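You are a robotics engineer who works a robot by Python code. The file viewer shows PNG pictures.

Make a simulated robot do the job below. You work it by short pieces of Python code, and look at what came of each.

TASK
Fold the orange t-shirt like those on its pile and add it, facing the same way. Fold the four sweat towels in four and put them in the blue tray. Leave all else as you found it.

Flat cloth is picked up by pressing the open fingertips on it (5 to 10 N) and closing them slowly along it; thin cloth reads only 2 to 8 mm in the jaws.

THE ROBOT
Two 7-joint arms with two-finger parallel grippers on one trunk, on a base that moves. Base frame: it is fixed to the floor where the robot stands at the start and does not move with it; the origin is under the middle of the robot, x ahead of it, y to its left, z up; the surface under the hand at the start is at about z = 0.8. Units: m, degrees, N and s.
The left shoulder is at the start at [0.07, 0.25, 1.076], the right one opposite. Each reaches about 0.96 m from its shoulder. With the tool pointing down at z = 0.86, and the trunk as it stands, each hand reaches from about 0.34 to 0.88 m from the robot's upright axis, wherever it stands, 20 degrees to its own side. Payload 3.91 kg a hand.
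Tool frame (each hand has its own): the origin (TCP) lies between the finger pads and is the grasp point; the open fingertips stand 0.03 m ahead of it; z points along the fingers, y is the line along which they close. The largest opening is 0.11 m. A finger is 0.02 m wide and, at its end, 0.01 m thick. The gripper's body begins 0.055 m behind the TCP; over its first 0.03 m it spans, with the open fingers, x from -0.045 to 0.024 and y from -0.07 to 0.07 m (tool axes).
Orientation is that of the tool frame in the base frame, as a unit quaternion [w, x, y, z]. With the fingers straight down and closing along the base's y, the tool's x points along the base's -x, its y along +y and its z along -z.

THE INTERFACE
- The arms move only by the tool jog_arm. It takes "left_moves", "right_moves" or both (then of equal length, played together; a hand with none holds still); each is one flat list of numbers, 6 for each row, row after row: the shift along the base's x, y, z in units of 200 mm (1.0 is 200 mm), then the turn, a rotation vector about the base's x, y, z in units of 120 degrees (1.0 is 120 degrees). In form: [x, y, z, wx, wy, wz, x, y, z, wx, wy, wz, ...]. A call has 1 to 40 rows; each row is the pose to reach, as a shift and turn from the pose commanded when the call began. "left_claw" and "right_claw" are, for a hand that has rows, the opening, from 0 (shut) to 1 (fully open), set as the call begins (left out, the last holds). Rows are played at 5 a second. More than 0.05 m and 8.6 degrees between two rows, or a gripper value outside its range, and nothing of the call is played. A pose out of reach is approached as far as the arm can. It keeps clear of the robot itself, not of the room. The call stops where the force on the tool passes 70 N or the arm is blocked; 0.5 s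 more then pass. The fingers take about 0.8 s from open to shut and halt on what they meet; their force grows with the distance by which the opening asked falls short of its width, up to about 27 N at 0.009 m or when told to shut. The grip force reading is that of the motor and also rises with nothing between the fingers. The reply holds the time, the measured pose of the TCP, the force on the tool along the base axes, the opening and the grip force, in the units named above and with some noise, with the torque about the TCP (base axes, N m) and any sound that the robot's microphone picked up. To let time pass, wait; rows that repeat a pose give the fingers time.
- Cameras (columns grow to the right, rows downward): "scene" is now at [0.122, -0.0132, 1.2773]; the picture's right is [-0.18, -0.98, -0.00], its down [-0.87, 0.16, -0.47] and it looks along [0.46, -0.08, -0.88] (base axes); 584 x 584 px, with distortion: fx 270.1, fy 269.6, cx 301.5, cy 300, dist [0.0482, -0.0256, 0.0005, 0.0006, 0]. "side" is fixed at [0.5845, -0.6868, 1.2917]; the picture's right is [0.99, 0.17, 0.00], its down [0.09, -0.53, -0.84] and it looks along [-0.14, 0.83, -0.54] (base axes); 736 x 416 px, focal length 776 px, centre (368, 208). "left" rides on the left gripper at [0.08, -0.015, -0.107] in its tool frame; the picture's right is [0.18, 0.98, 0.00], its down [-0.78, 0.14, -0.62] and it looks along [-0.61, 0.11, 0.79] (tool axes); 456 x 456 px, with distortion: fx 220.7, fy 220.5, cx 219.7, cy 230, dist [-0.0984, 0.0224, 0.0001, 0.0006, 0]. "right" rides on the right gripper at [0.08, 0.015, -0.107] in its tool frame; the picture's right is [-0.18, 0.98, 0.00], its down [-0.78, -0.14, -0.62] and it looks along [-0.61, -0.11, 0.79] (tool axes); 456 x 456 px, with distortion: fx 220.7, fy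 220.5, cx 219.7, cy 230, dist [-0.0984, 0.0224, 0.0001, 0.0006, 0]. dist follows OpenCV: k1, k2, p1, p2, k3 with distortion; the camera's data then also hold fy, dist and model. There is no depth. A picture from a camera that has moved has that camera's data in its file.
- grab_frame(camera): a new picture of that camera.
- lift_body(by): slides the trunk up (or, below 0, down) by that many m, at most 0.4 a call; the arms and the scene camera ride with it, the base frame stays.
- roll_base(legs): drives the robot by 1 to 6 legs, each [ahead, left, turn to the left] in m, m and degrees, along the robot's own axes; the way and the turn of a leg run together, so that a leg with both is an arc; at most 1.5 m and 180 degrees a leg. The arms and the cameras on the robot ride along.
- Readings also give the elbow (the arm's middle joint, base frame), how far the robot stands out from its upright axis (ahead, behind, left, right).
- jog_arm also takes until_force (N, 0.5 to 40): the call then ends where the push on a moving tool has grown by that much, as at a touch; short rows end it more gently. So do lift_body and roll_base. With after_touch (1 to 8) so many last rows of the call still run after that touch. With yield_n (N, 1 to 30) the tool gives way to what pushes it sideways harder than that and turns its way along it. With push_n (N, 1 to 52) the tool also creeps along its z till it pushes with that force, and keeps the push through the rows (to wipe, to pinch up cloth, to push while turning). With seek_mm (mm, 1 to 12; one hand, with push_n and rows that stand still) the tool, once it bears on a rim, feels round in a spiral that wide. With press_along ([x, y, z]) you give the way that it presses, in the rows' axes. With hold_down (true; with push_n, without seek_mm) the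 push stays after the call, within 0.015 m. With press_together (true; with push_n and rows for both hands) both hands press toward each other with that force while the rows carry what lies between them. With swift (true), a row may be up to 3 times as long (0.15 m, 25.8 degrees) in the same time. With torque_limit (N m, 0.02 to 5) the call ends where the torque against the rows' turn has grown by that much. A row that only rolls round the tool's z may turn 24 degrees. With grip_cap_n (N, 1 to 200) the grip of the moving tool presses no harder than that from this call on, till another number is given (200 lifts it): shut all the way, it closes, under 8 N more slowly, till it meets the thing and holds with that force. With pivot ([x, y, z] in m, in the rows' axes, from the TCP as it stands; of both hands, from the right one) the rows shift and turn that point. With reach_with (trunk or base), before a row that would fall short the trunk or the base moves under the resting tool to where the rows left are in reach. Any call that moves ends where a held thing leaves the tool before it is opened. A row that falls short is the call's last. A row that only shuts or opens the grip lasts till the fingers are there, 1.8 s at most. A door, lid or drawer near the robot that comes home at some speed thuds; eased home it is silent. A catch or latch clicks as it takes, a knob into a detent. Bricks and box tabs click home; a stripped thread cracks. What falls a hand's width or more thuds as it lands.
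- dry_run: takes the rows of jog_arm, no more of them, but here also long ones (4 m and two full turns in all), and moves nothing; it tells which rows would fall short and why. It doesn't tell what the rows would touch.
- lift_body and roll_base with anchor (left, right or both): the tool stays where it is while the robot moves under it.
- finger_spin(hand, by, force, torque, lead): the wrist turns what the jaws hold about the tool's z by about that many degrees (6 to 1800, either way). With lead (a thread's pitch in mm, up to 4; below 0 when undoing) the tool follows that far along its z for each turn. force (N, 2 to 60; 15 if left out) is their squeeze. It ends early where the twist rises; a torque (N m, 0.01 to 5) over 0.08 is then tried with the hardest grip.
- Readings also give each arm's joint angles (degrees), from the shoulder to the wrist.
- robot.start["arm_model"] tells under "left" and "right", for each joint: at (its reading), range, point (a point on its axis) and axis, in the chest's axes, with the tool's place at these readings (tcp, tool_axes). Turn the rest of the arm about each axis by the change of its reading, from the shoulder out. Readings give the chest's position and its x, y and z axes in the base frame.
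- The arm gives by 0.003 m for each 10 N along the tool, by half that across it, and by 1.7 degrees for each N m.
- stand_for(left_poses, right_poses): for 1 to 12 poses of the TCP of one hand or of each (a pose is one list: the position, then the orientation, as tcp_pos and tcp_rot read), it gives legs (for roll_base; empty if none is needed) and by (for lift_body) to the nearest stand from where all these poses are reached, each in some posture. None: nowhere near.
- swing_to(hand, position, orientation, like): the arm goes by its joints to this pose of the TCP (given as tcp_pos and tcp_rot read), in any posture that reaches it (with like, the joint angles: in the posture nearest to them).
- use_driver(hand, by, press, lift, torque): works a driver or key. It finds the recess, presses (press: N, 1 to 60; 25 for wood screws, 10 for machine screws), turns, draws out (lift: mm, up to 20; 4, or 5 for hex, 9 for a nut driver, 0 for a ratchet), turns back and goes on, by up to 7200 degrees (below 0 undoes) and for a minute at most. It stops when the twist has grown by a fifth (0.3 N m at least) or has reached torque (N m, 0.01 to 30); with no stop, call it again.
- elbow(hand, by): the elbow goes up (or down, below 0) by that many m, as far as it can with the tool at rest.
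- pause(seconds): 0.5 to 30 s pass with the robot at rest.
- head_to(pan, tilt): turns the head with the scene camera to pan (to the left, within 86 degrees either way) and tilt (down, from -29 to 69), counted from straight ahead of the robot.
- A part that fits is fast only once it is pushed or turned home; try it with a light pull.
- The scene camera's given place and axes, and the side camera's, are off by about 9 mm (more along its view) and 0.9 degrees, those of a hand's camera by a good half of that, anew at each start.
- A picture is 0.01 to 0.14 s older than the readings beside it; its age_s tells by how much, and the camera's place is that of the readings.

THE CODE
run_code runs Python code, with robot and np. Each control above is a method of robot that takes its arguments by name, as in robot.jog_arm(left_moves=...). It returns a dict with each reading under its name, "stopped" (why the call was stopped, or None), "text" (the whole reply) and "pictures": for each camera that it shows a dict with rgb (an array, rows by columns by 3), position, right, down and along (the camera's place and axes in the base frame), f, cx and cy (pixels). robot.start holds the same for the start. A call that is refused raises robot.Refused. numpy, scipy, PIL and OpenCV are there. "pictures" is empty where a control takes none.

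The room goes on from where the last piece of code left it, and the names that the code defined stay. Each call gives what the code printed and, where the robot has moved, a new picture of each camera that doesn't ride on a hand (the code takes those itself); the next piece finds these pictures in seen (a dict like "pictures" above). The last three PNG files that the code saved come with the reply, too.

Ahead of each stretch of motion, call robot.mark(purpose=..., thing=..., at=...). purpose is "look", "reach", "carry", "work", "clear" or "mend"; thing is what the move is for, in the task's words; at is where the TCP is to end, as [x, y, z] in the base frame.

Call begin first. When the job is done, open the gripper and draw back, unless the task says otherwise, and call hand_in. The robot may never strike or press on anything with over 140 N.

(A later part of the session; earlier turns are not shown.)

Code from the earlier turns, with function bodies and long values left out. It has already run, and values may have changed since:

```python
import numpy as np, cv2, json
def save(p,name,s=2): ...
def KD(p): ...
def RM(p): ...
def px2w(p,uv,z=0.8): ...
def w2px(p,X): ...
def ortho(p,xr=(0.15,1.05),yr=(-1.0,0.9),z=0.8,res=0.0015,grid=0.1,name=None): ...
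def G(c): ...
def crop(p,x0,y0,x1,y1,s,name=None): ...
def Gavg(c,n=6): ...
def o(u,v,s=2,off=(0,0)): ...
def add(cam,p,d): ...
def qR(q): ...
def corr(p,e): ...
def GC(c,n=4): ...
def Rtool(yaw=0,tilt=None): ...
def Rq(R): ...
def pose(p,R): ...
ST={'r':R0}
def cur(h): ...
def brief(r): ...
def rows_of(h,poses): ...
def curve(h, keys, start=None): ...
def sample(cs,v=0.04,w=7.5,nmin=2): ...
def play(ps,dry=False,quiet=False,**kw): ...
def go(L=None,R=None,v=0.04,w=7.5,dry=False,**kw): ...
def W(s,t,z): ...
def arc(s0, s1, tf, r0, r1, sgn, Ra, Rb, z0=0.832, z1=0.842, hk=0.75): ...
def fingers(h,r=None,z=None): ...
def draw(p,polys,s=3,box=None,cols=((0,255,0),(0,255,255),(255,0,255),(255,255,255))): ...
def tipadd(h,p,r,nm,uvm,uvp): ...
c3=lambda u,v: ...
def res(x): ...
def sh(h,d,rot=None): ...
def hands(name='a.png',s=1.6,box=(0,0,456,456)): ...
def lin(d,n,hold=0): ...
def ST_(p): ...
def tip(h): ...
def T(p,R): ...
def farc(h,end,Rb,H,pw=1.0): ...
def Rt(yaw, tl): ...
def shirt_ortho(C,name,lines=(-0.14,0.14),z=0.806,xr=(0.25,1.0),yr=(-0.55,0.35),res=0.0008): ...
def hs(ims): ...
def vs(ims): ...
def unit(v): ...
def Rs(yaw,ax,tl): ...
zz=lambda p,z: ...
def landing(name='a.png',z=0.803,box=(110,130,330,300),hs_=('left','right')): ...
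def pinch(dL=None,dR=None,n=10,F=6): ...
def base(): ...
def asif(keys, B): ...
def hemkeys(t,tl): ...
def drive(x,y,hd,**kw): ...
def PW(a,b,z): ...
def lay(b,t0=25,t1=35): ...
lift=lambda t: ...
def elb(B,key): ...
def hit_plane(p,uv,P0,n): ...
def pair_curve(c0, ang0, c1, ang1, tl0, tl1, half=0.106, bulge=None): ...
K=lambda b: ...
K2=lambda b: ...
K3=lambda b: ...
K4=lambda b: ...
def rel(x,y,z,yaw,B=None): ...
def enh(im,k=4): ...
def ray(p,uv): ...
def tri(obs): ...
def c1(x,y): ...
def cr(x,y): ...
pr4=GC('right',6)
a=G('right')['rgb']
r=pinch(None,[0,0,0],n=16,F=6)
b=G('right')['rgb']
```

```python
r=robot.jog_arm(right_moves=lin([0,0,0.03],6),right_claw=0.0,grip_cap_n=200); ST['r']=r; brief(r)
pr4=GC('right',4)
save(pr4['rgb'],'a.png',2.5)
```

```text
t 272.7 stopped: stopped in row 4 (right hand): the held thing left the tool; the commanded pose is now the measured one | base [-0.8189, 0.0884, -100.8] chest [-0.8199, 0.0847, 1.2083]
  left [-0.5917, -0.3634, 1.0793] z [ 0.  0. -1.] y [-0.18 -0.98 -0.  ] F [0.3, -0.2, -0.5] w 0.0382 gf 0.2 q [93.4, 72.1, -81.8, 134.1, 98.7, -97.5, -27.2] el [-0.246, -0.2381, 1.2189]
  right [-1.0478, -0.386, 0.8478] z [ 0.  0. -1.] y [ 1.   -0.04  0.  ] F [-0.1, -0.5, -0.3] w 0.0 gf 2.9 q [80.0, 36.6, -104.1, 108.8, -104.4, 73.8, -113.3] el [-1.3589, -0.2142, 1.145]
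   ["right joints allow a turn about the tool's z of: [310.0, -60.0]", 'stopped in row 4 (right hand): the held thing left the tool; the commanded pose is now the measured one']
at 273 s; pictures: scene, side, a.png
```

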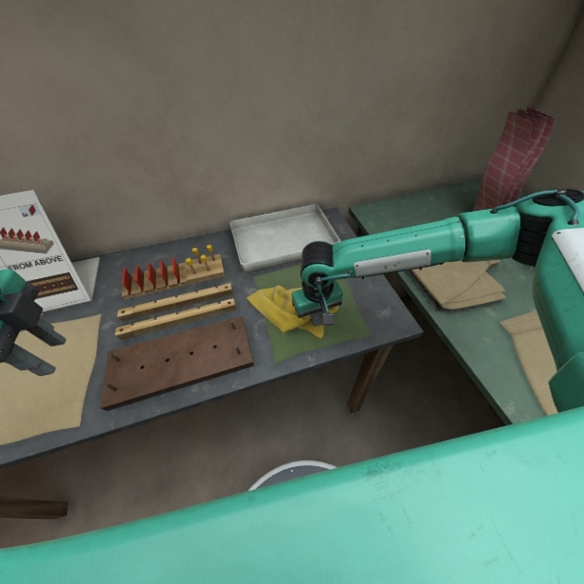

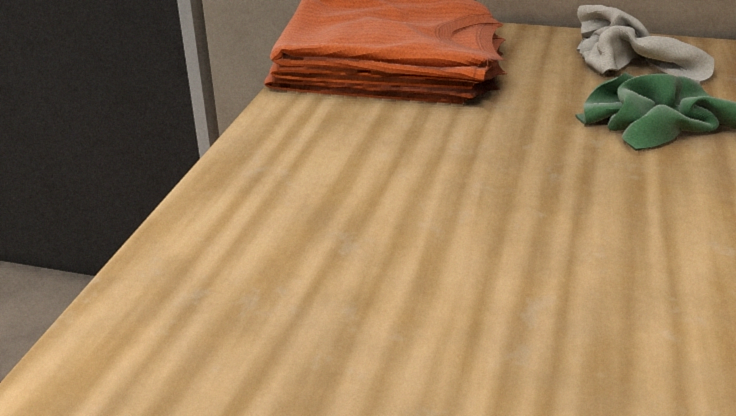

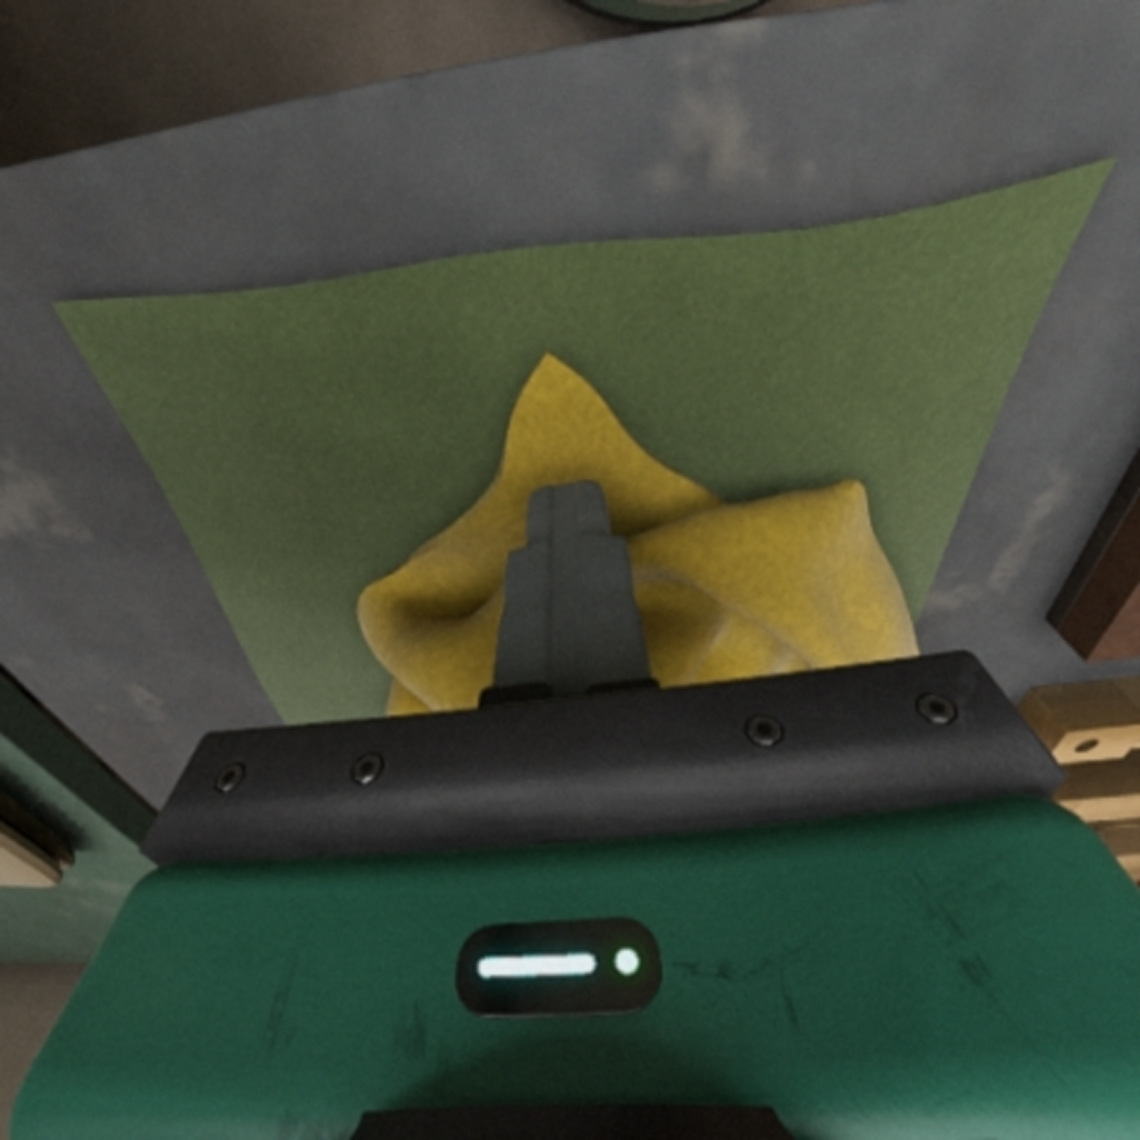

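```python
p1=GC('scene',8); crop(p1,230,250,380,370,8,'a.png')
ortho(p1,xr=(-1.22,-0.88),yr=(-0.66,-0.30),z=0.81,res=0.0004,grid=0.02,name='b.png')
```

```text
at 273 s; pictures: a.png, b.png
```

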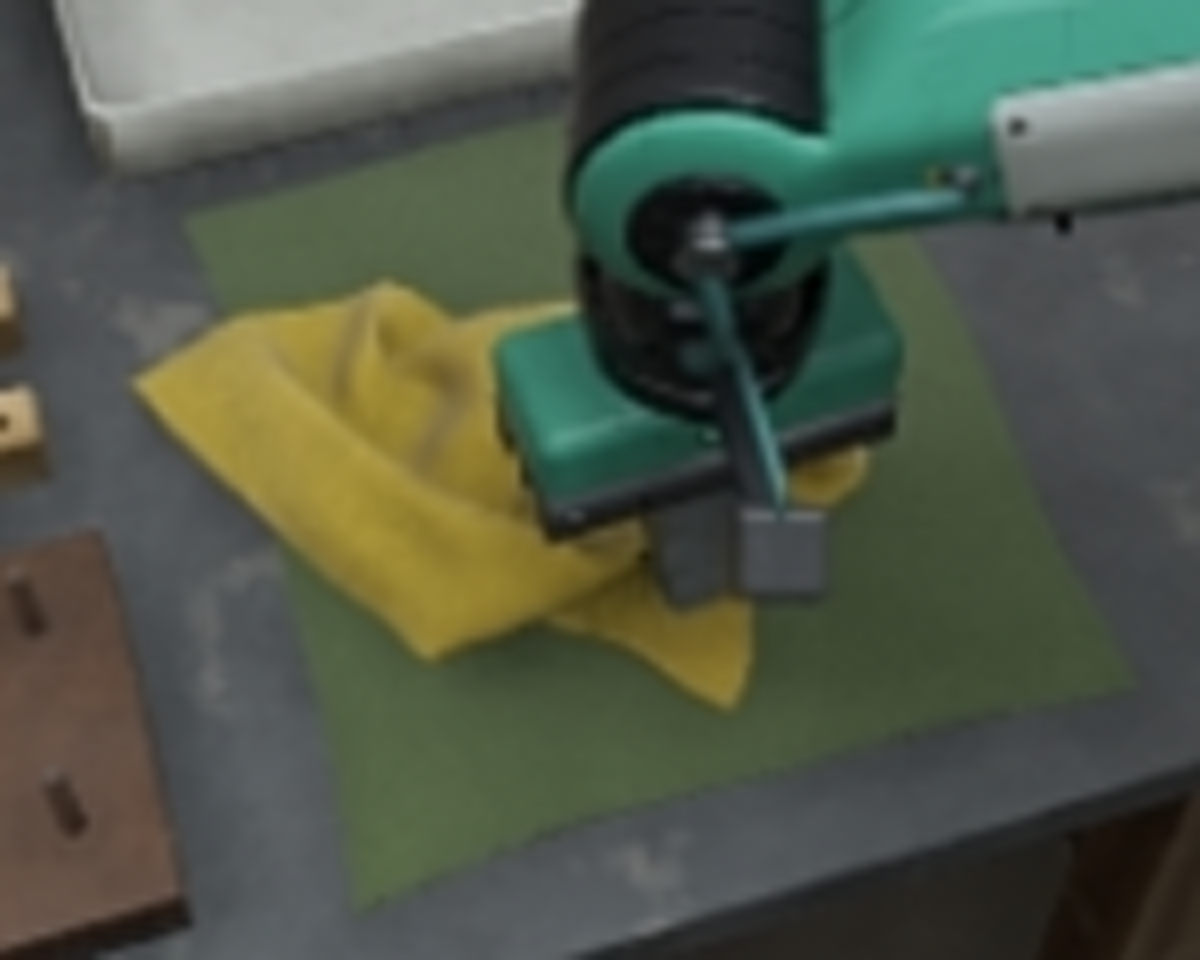

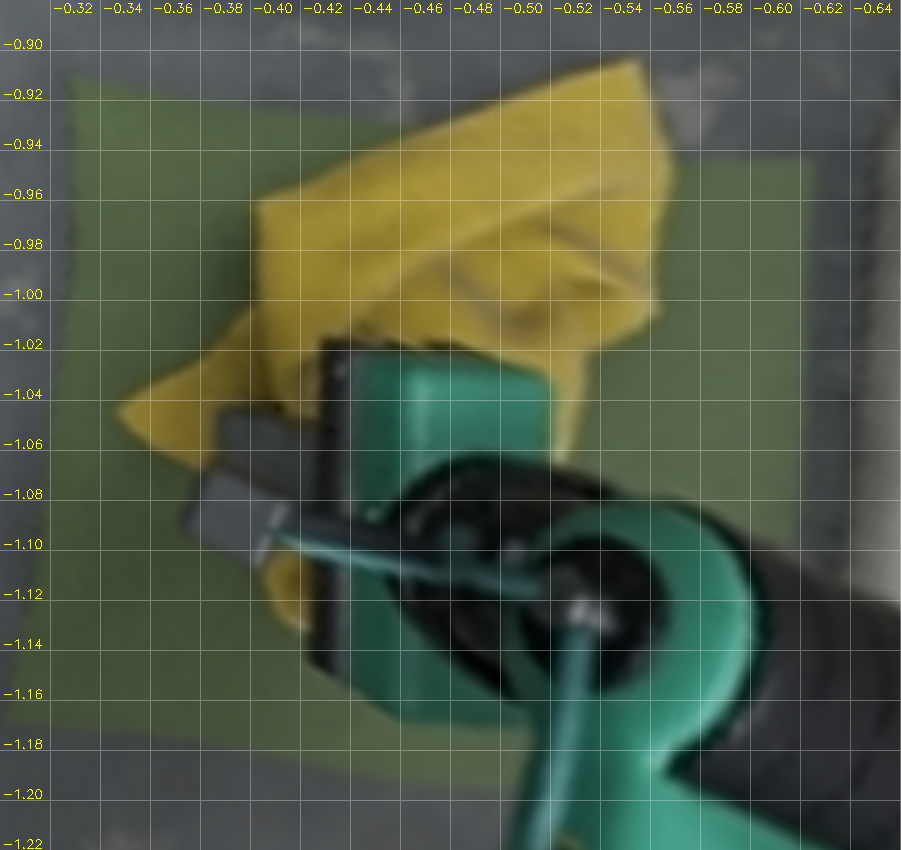

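```python
robot.mark(purpose="reach", thing="yellow sweat towel, two neighbouring corners", at=[-0.945,-0.55,0.833])
L=[T(np.array([-0.82,-0.49,0.97]),Rt(-232,0)),T(np.array([-0.94,-0.548,0.865]),Rt(-257,0))]
Rk=[T(np.array([-1.06,-0.375,0.865]),Rt(-160,0)),T(np.array([-1.068,-0.372,0.865]),Rt(-218,0))]
go(L,Rk,dry=True,w=8.3)
r=go(L,Rk,w=8.3,left_claw=0.05/0.11,right_claw=0.05/0.11)
pl5=GC('left',6); pr5=GC('right',6)
save(hs([pl5['rgb'],pr5['rgb']]),'a.png',2)
ortho(pl5,xr=(-1.12,-0.86),yr=(-0.64,-0.38),z=0.804,res=0.0003,grid=0.02,name='b.png')
ortho(pr5,xr=(-1.18,-0.94),yr=(-0.54,-0.30),z=0.804,res=0.0003,grid=0.02,name='c.png')
```

```text
DRY 18 every row is in reach
t 277.4 stopped: None | base [-0.8189, 0.0885, -100.8] chest [-0.821, 0.0843, 1.208]
  left [-0.9409, -0.548, 0.8949] z [-0.  0. -1.] y [-0.97 -0.23  0.  ] F [0.3, -0.2, -0.3] w 0.0504 gf 0.0 q [79.2, 12.8, -91.9, 74.7, 81.0, -82.8, -93.5] el [-0.593, -0.4229, 1.1331]
  right [-1.068, -0.3721, 0.895] z [-0.  0. -1.] y [-0.62 -0.79  0.  ] F [-0.3, -0.7, 0.0] w 0.0502 gf 0.1 q [76.8, 41.9, -93.4, 114.3, -104.3, 83.2, 10.8] el [-1.3831, -0.185, 1.1351]
   ["left joints allow a turn about the tool's z of: [70.0, -270.0]", "right joints allow a turn about the tool's z of: [160.0, -180.0]"]
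at 277 s; pictures: scene, side, a.png, b.png, c.png
```

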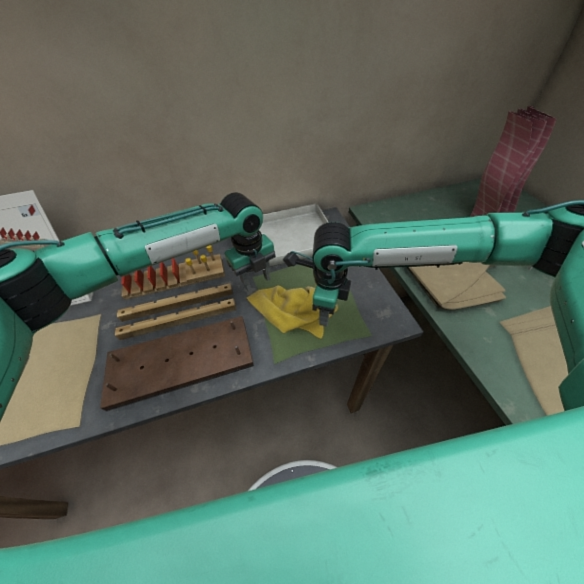

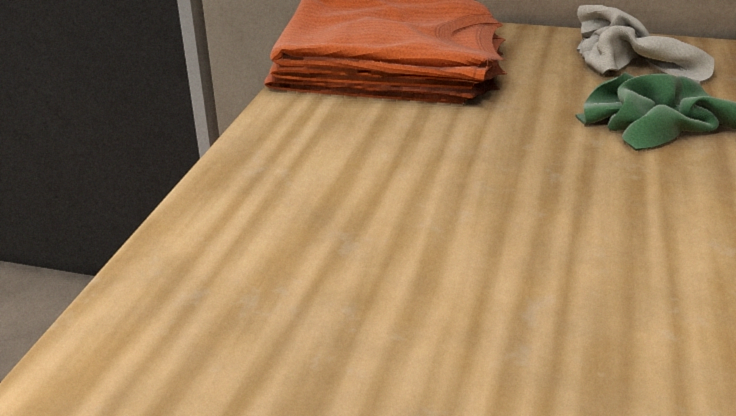

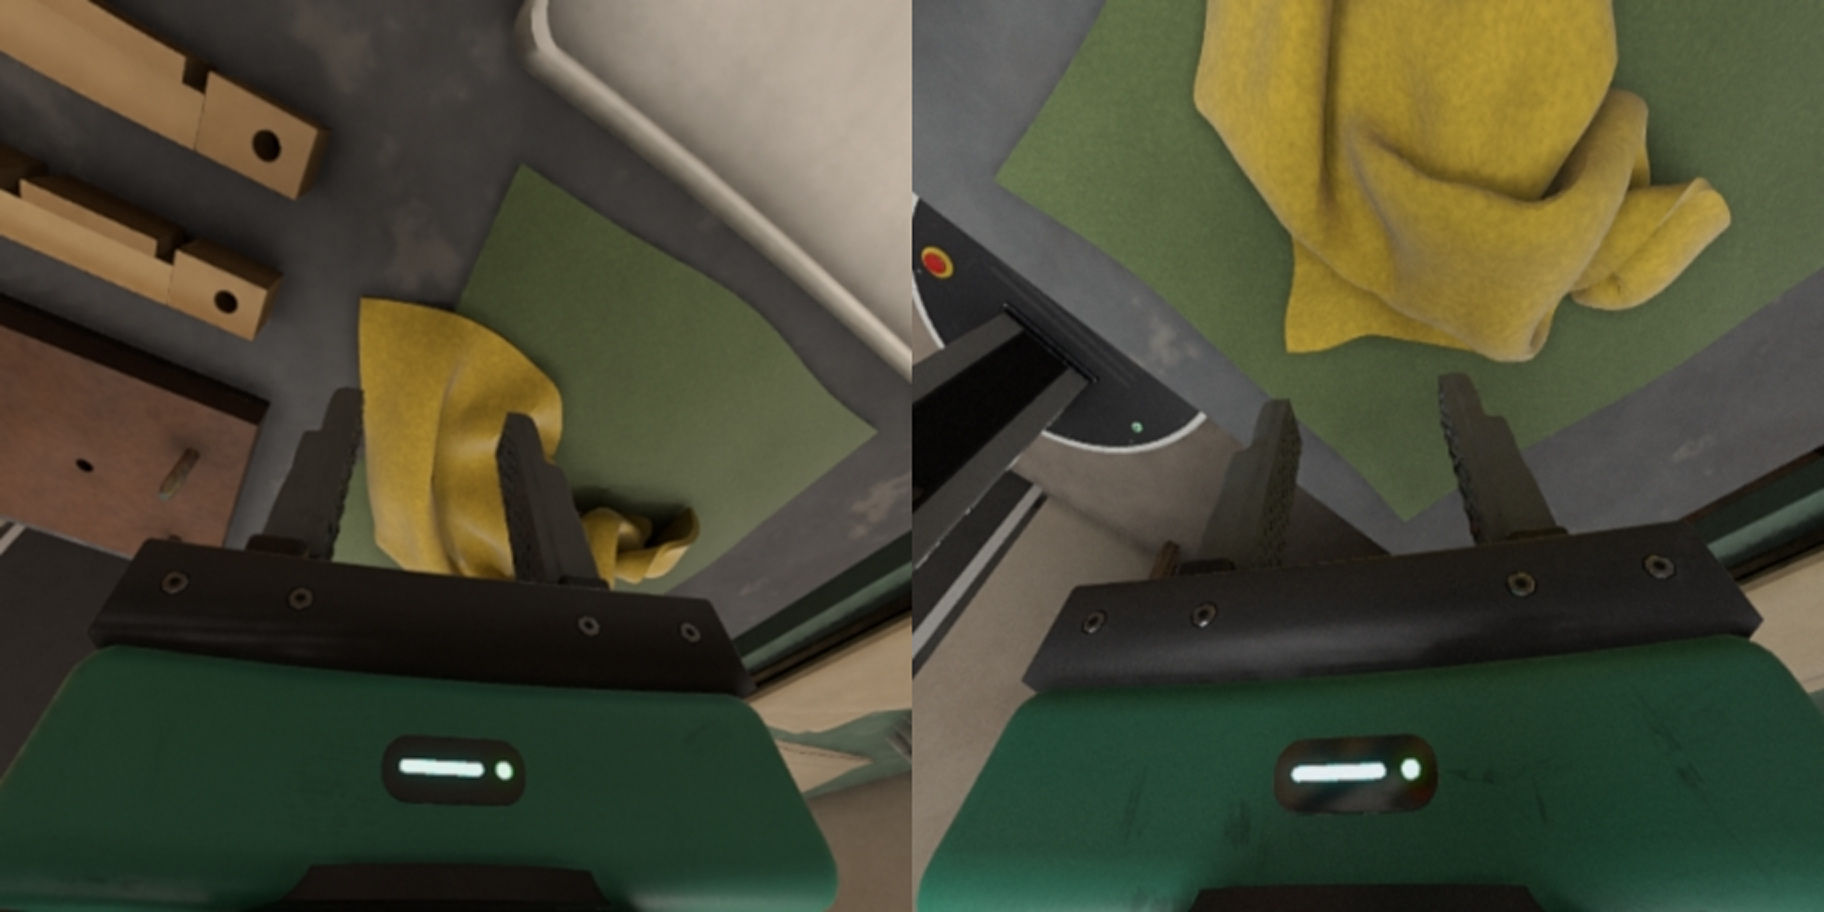

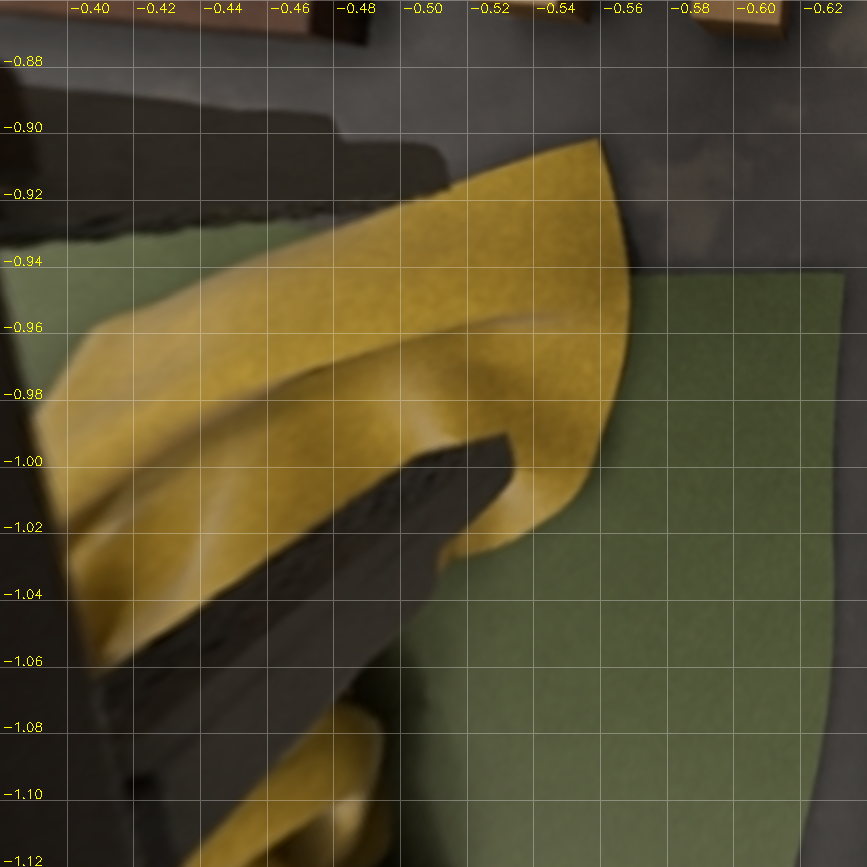

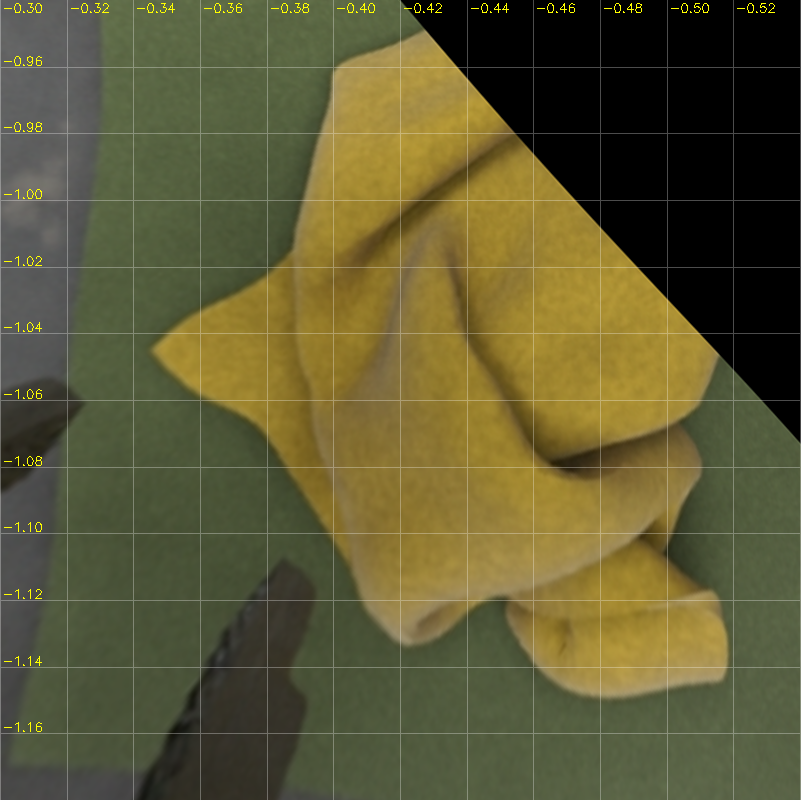

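```python
L=[T(np.array([-0.9395,-0.553,0.83]),Rt(-262,0)),T(np.array([-0.9395,-0.554,0.815]),Rt(-263,0)),T(np.array([-0.9395,-0.554,0.808]),Rt(-263,0))]
Rk=[T(np.array([-1.054,-0.366,0.83]),Rt(-216,0)),T(np.array([-1.054,-0.368,0.809]),Rt(-215,0)),T(np.array([-1.063,-0.381,0.807]),Rt(-215,0))]
r=go(L,Rk,v=0.012,left_claw=0.05/0.11,right_claw=0.046/0.11)
landing('a.png',0.803,box=(80,90,360,300))
```

```text
t 279.9 stopped: None | base [-0.8189, 0.0885, -100.8] chest [-0.8211, 0.0842, 1.2088]
  left [-0.9391, -0.5536, 0.8382] z [ 0.01  0.   -1.  ] y [-0.99 -0.12 -0.01] F [-0.1, -0.1, -0.5] w 0.0504 gf 0.0 q [75.5, 11.1, -94.5, 69.7, 78.8, -78.6, -101.7] el [-0.603, -0.4161, 1.1071]
  right [-1.0625, -0.3809, 0.8367] z [ 0.01  0.   -1.  ] y [-0.58 -0.82 -0.01] F [-0.2, -0.3, 0.0] w 0.0462 gf 0.0 q [71.9, 39.5, -95.7, 109.0, -108.8, 78.4, 6.4] el [-1.3709, -0.1901, 1.107]
   ["left joints allow a turn about the tool's z of: [70.0, -280.0]", "right joints allow a turn about the tool's z of: [170.0, -180.0]"]
at 280 s; pictures: scene, side, a.png
```

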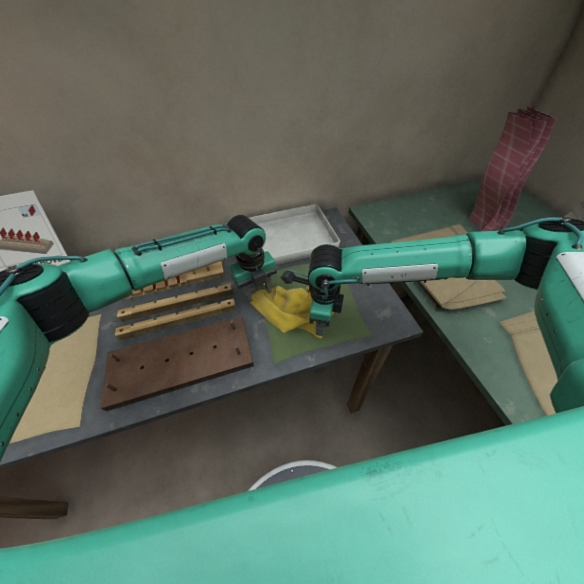

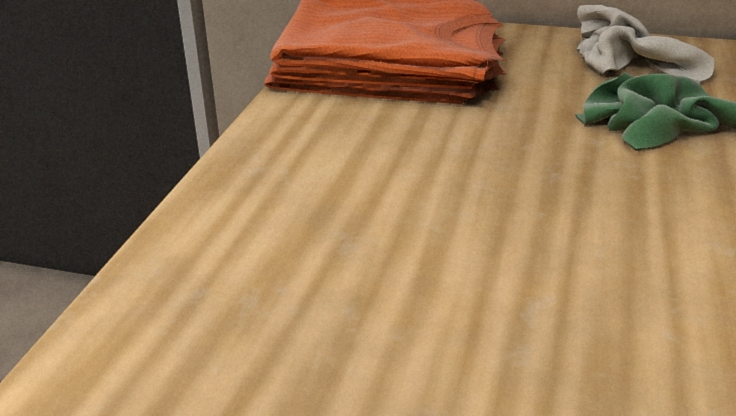

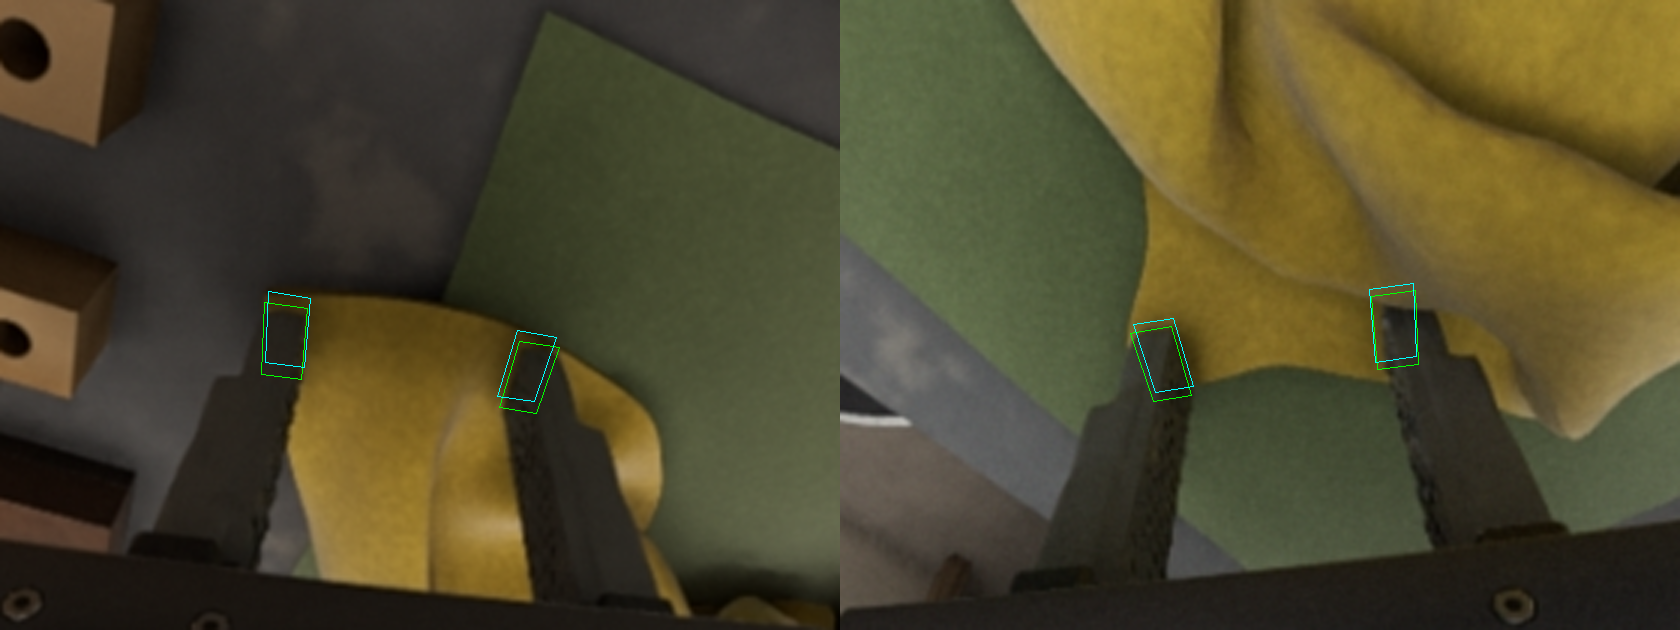

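```python
r=pinch([-0.004,0.001,0],[-0.003,-0.005,0],n=16,F=5)
hands('a.png',2)
```

```text
pressed [([-0.9383, -0.5539, 0.835], [0.5, -0.5, 4.6]), ([-1.0623, -0.3809, 0.8325], [-0.9, -0.8, 5.9])]
closing [0.0139, 0.0097]
t 288.6 stopped: None | base [-0.8189, 0.0884, -100.8] chest [-0.8202, 0.0849, 1.2086]
  left [-0.9416, -0.5536, 0.835] z [ 0. -0. -1.] y [-0.99 -0.12 -0.  ] F [2.1, -1.2, 4.4] w 0.0107 gf 24.9 q [75.0, 10.6, -94.2, 69.0, 78.3, -78.4, -101.9] el [-0.606, -0.415, 1.1039]
  right [-1.0642, -0.3844, 0.8327] z [ 0.01  0.   -1.  ] y [-0.57 -0.82 -0.01] F [2.1, 1.5, 6.5] w 0.0061 gf 18.3 q [71.5, 39.5, -95.6, 108.0, -108.9, 77.8, 5.3] el [-1.371, -0.189, 1.1041]
   ["left joints allow a turn about the tool's z of: [70.0, -280.0]", "right joints allow a turn about the tool's z of: [190.0, -180.0]"]
at 289 s; pictures: scene, side, a.png
```

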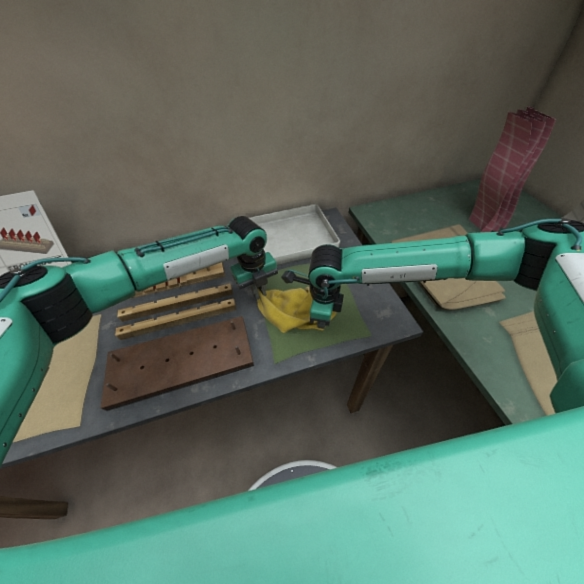

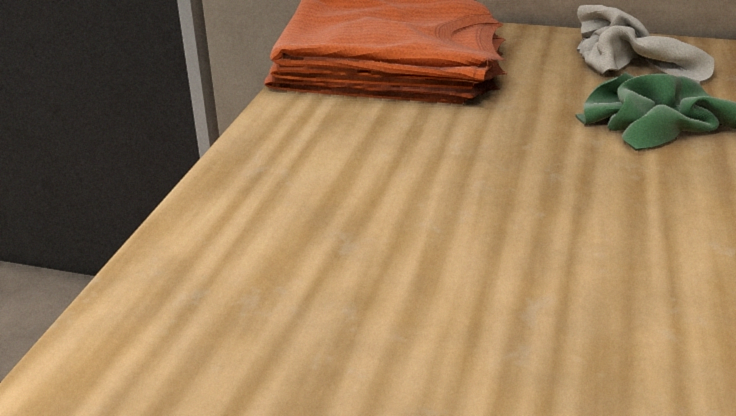

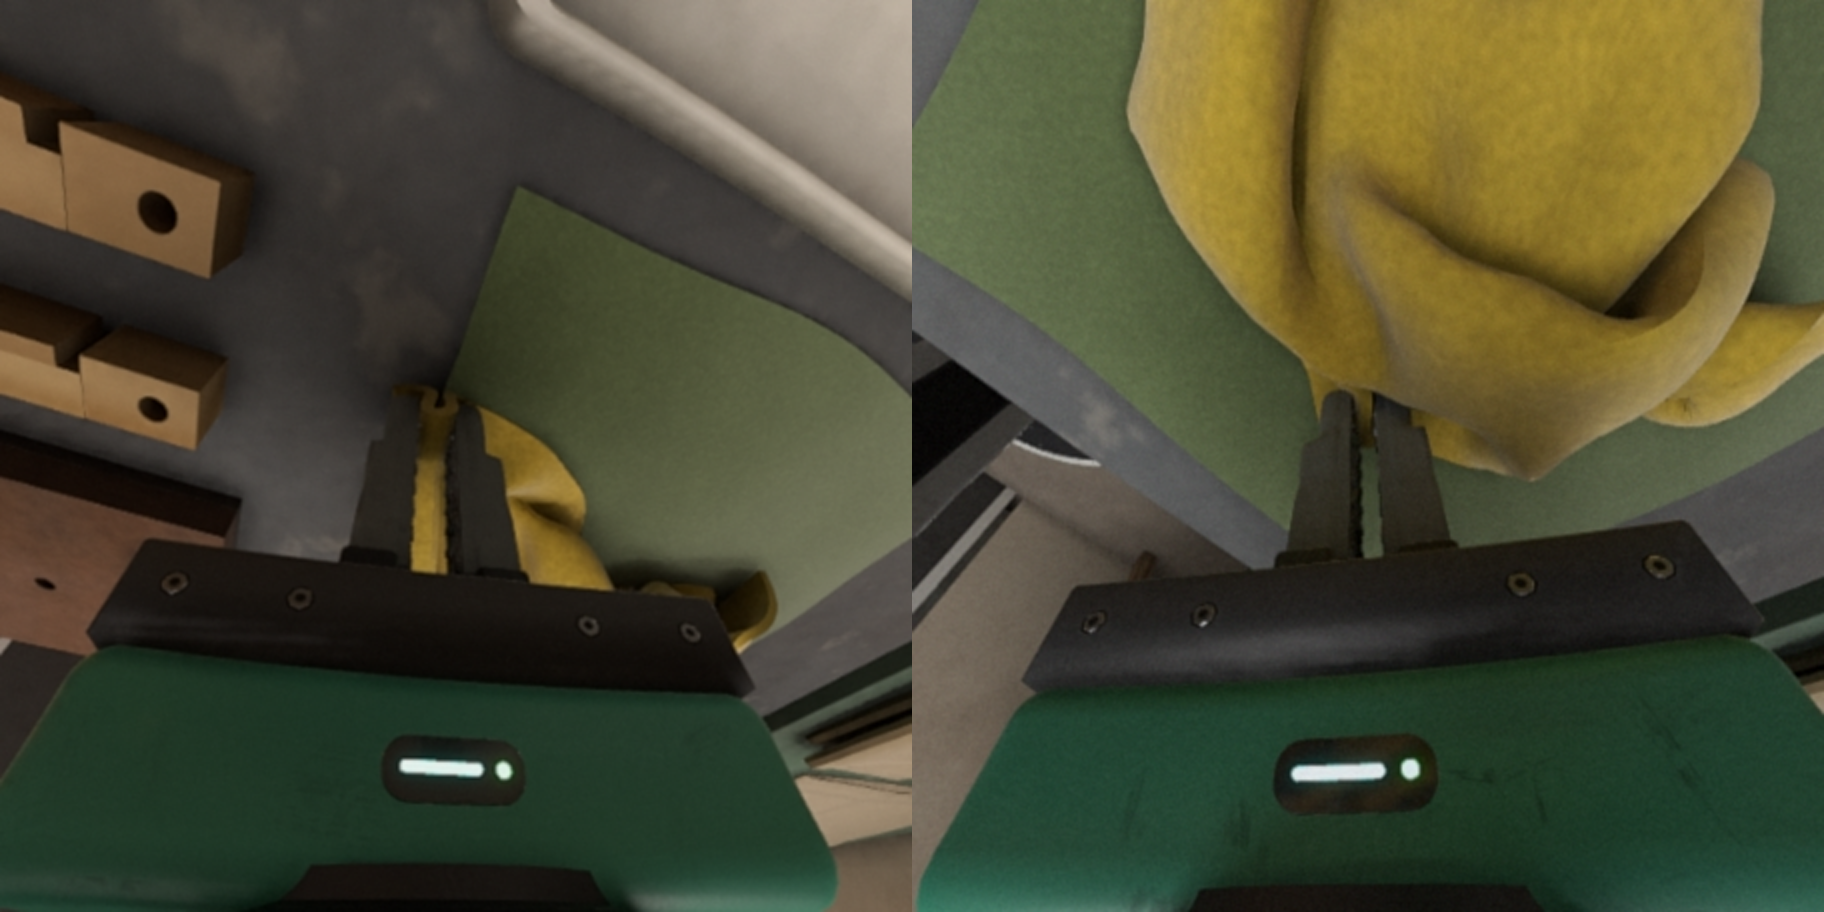

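```python
robot.mark(purpose="carry", thing="yellow sweat towel", at=[-0.93,-0.47,1.19])
L=[T(np.array([-0.938,-0.55,0.85]),Rt(-258,0)),T(np.array([-0.93,-0.54,0.91]),Rt(-246,0))]
Rk=[T(np.array([-1.066,-0.385,0.85]),Rt(-219,0)),T(np.array([-1.08,-0.385,0.91]),Rt(-224,0))]
r=go(L,Rk,v=0.02)
p1=GC('scene',4); crop(p1,200,220,400,380,6,'b.png')
hands('a.png',2)
```

```text
t 290.7 stopped: None | base [-0.8189, 0.0885, -100.8] chest [-0.8209, 0.084, 1.2084]
  left [-0.9315, -0.5392, 0.9379] z [ 0.01  0.   -1.  ] y [-0.91 -0.41 -0.01] F [-0.2, 0.1, -0.4] w 0.0105 gf 24.0 q [81.8, 14.8, -89.6, 79.2, 82.5, -87.1, -80.7] el [-0.5787, -0.4259, 1.1521]
  right [-1.0815, -0.3861, 0.938] z [-0.01  0.   -1.  ] y [-0.69 -0.72  0.  ] F [-0.4, -0.8, -0.4] w 0.0059 gf 17.5 q [79.3, 43.0, -89.3, 113.6, -100.1, 87.5, 13.7] el [-1.389, -0.1821, 1.1511]
   ["left joints allow a turn about the tool's z of: [90.0, -260.0]", "right joints allow a turn about the tool's z of: [160.0, -180.0]"]
at 291 s; pictures: scene, side, b.png, a.png
```

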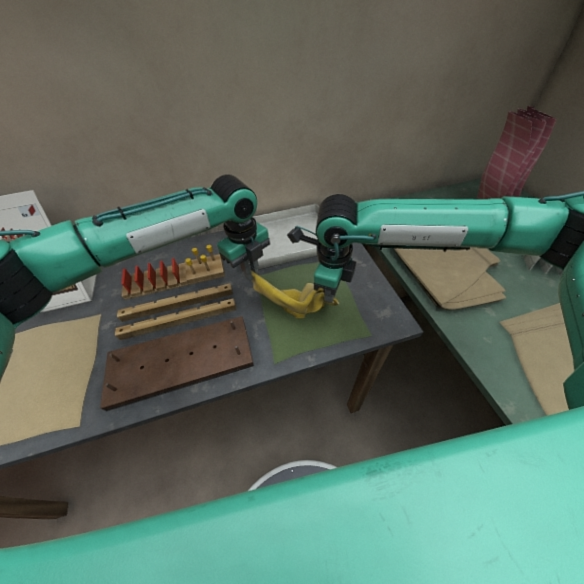

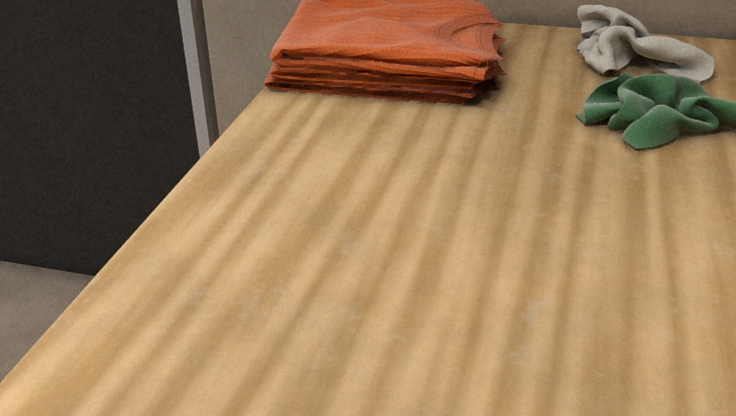

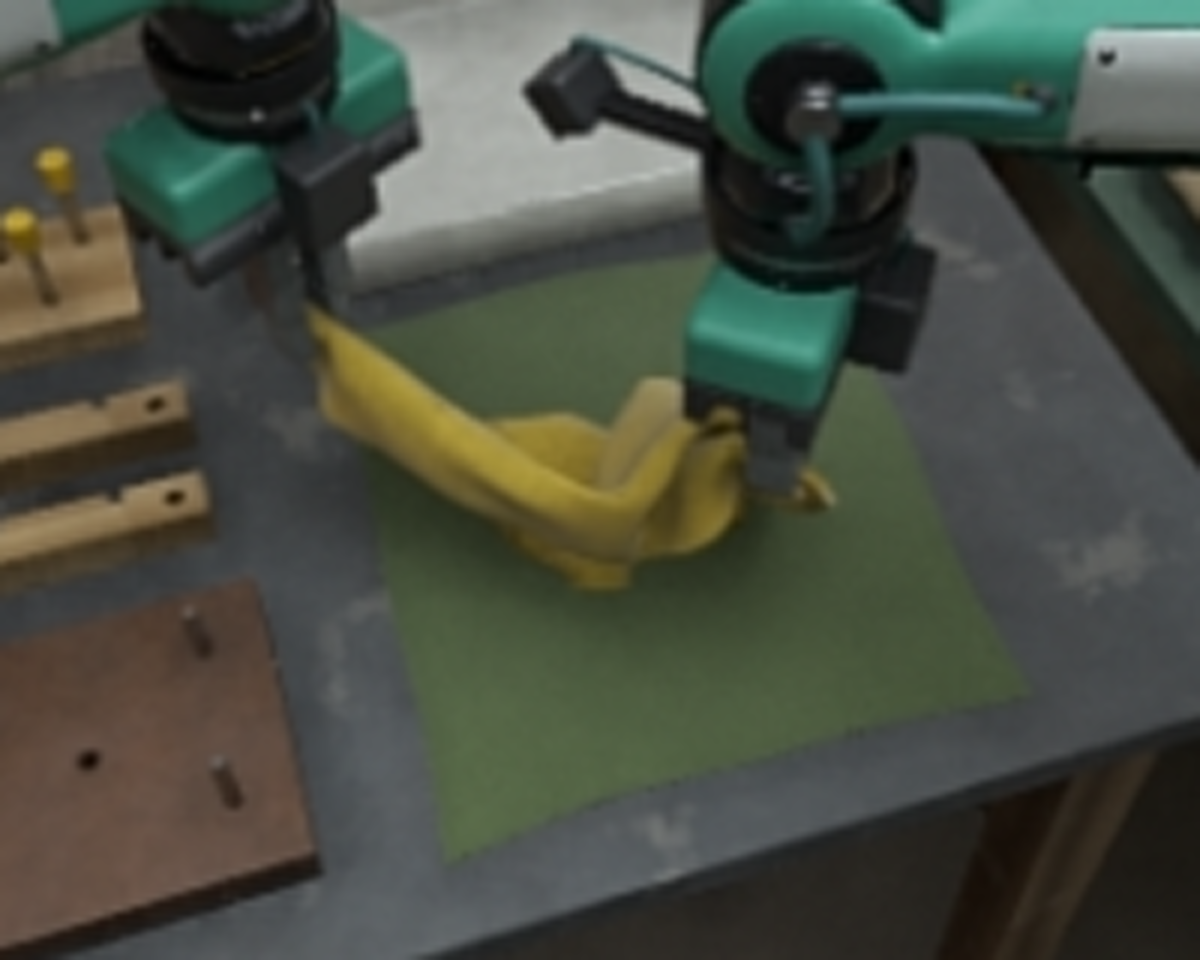

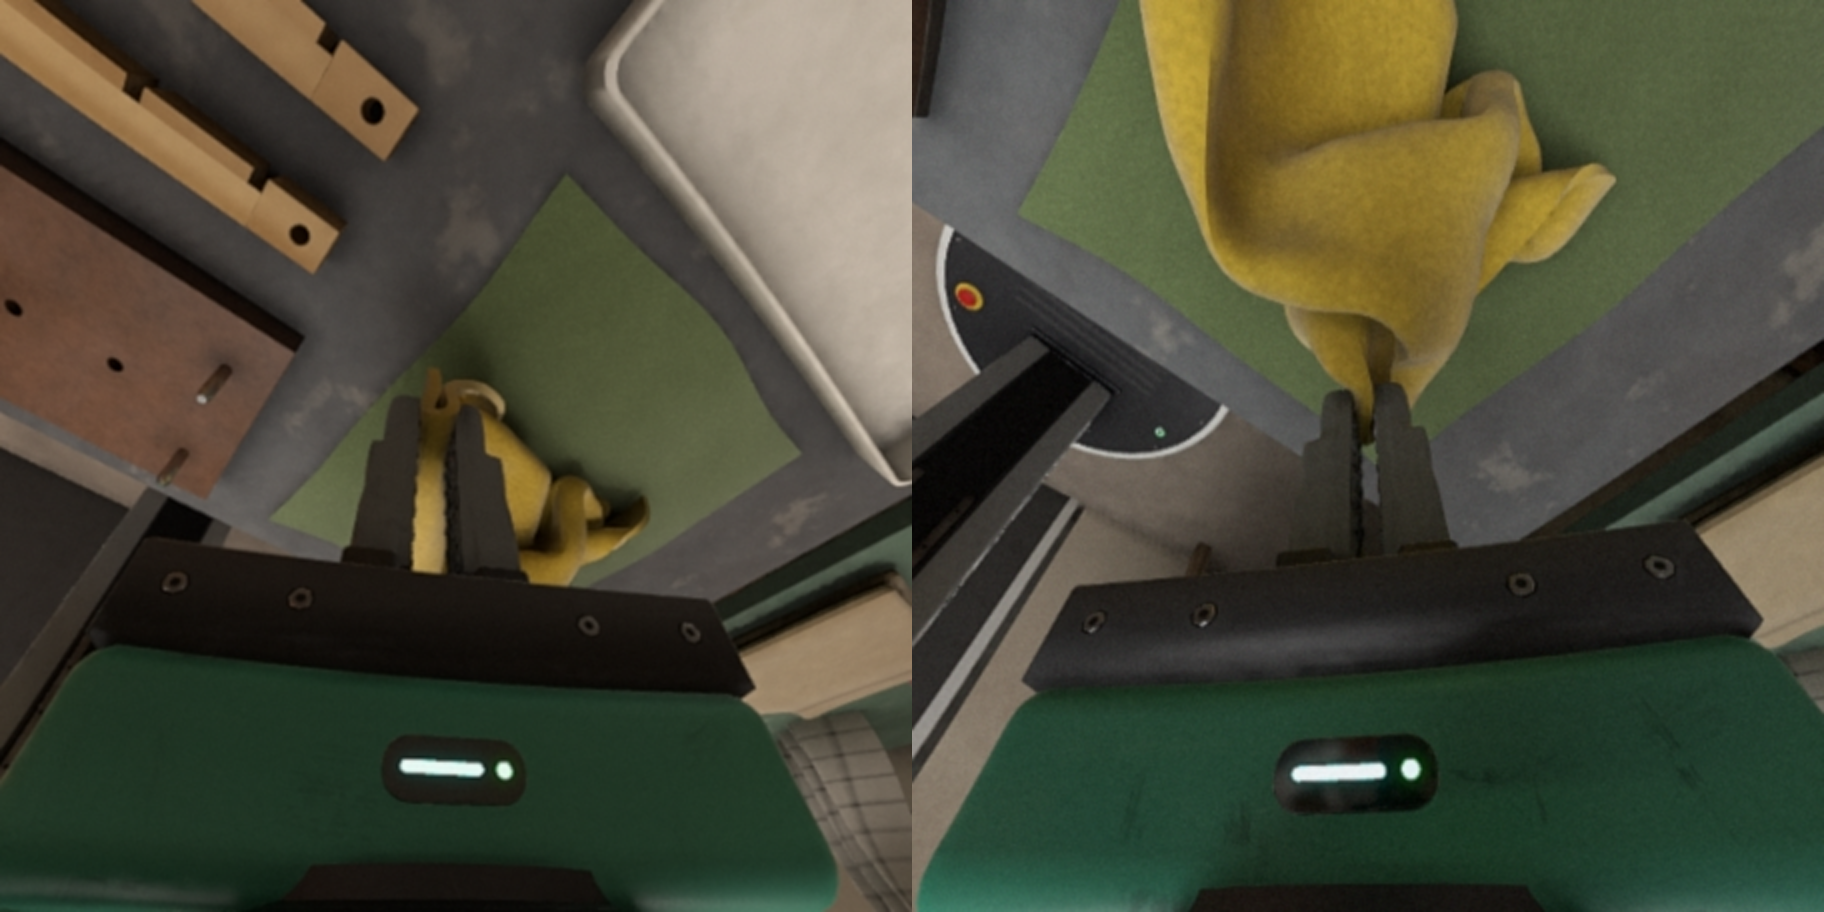

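```python
def relT(x,y,z,yaw,B=None):
    B=base() if B is None else B
    a=np.radians(B[2]); c,s=np.cos(a),np.sin(a)
    return T(np.array([B[0]+c*x-s*y,B[1]+s*x+c*y,z]),Rt(yaw+B[2],0))
L=[T(np.array([-0.90,-0.505,1.07]),Rt(-215,0)),relT(0.51,0.06,1.19,-90)]
Rk=[T(np.array([-1.115,-0.395,1.07]),Rt(-208,0)),relT(0.51,-0.195,1.19,-90)]
go(L,Rk,dry=True)
r=go(L,Rk,v=0.03)
p1=GC('scene',4); crop(p1,130,130,430,400,4,'b.png')
hands('a.png',2)
```

```text
Traceback (most recent call last):
  File "code100", line 6, in <module>
    L=[T(np.array([-0.90,-0.505,1.07]),Rt(-215,0)),relT(0.51,0.06,1.19,-90)]
                                                   ~~~~^^^^^^^^^^^^^^^^^^^^
  File "code100", line 4, in relT
    a=np.radians(B[2]); c,s=np.cos(a),np.sin(a)
                 ~^^^
IndexError: tuple index out of range
at 291 s; pictures: none, as the robot has not moved
```

```python
print(base())
def Bs(): return list(ST['r']['robot x, y, heading'])
def relT(x,y,z,yaw,B=None):
    B=Bs() if B is None else B
    a=np.radians(B[2]); c,s=np.cos(a),np.sin(a)
    return T(np.array([B[0]+c*x-s*y,B[1]+s*x+c*y,z]),Rt(yaw+B[2],0))
L=[T(np.array([-0.90,-0.505,1.07]),Rt(-215,0)),relT(0.51,0.06,1.19,-90)]
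Rk=[T(np.array([-1.115,-0.395,1.07]),Rt(-208,0)),relT(0.51,-0.195,1.19,-90)]
go(L,Rk,dry=True)
r=go(L,Rk,v=0.03)
p1=GC('scene',4); crop(p1,130,130,430,400,4,'b.png')
hands('a.png',2)
```

```text
(array([-0.8189,  0.0885,  0.    ]), -100.8)
DRY 11 every row is in reach
t 293.7 stopped: None | base [-0.8189, 0.0885, -100.8] chest [-0.8207, 0.0845, 1.2091]
  left [-0.8549, -0.4236, 1.2195] z [ 0.   -0.01 -1.  ] y [-0.2  -0.98  0.01] F [0.0, -0.4, -0.7] w 0.005 gf 27.3 q [109.0, 26.8, -82.6, 102.5, 109.9, -101.4, -11.6] el [-0.493, -0.399, 1.33]
  right [-1.106, -0.3761, 1.2199] z [ 0.01 -0.   -1.  ] y [-0.19 -0.98 -0.  ] F [-0.3, -0.6, -0.8] w 0.0055 gf 16.8 q [110.1, 44.6, -84.0, 108.5, -69.5, 103.8, -22.6] el [-1.3929, -0.1601, 1.313]
   ["left joints allow a turn about the tool's z of: [160.0, -220.0]", "right joints allow a turn about the tool's z of: [200.0, -150.0]"]
at 294 s; pictures: scene, side, b.png, a.png
```

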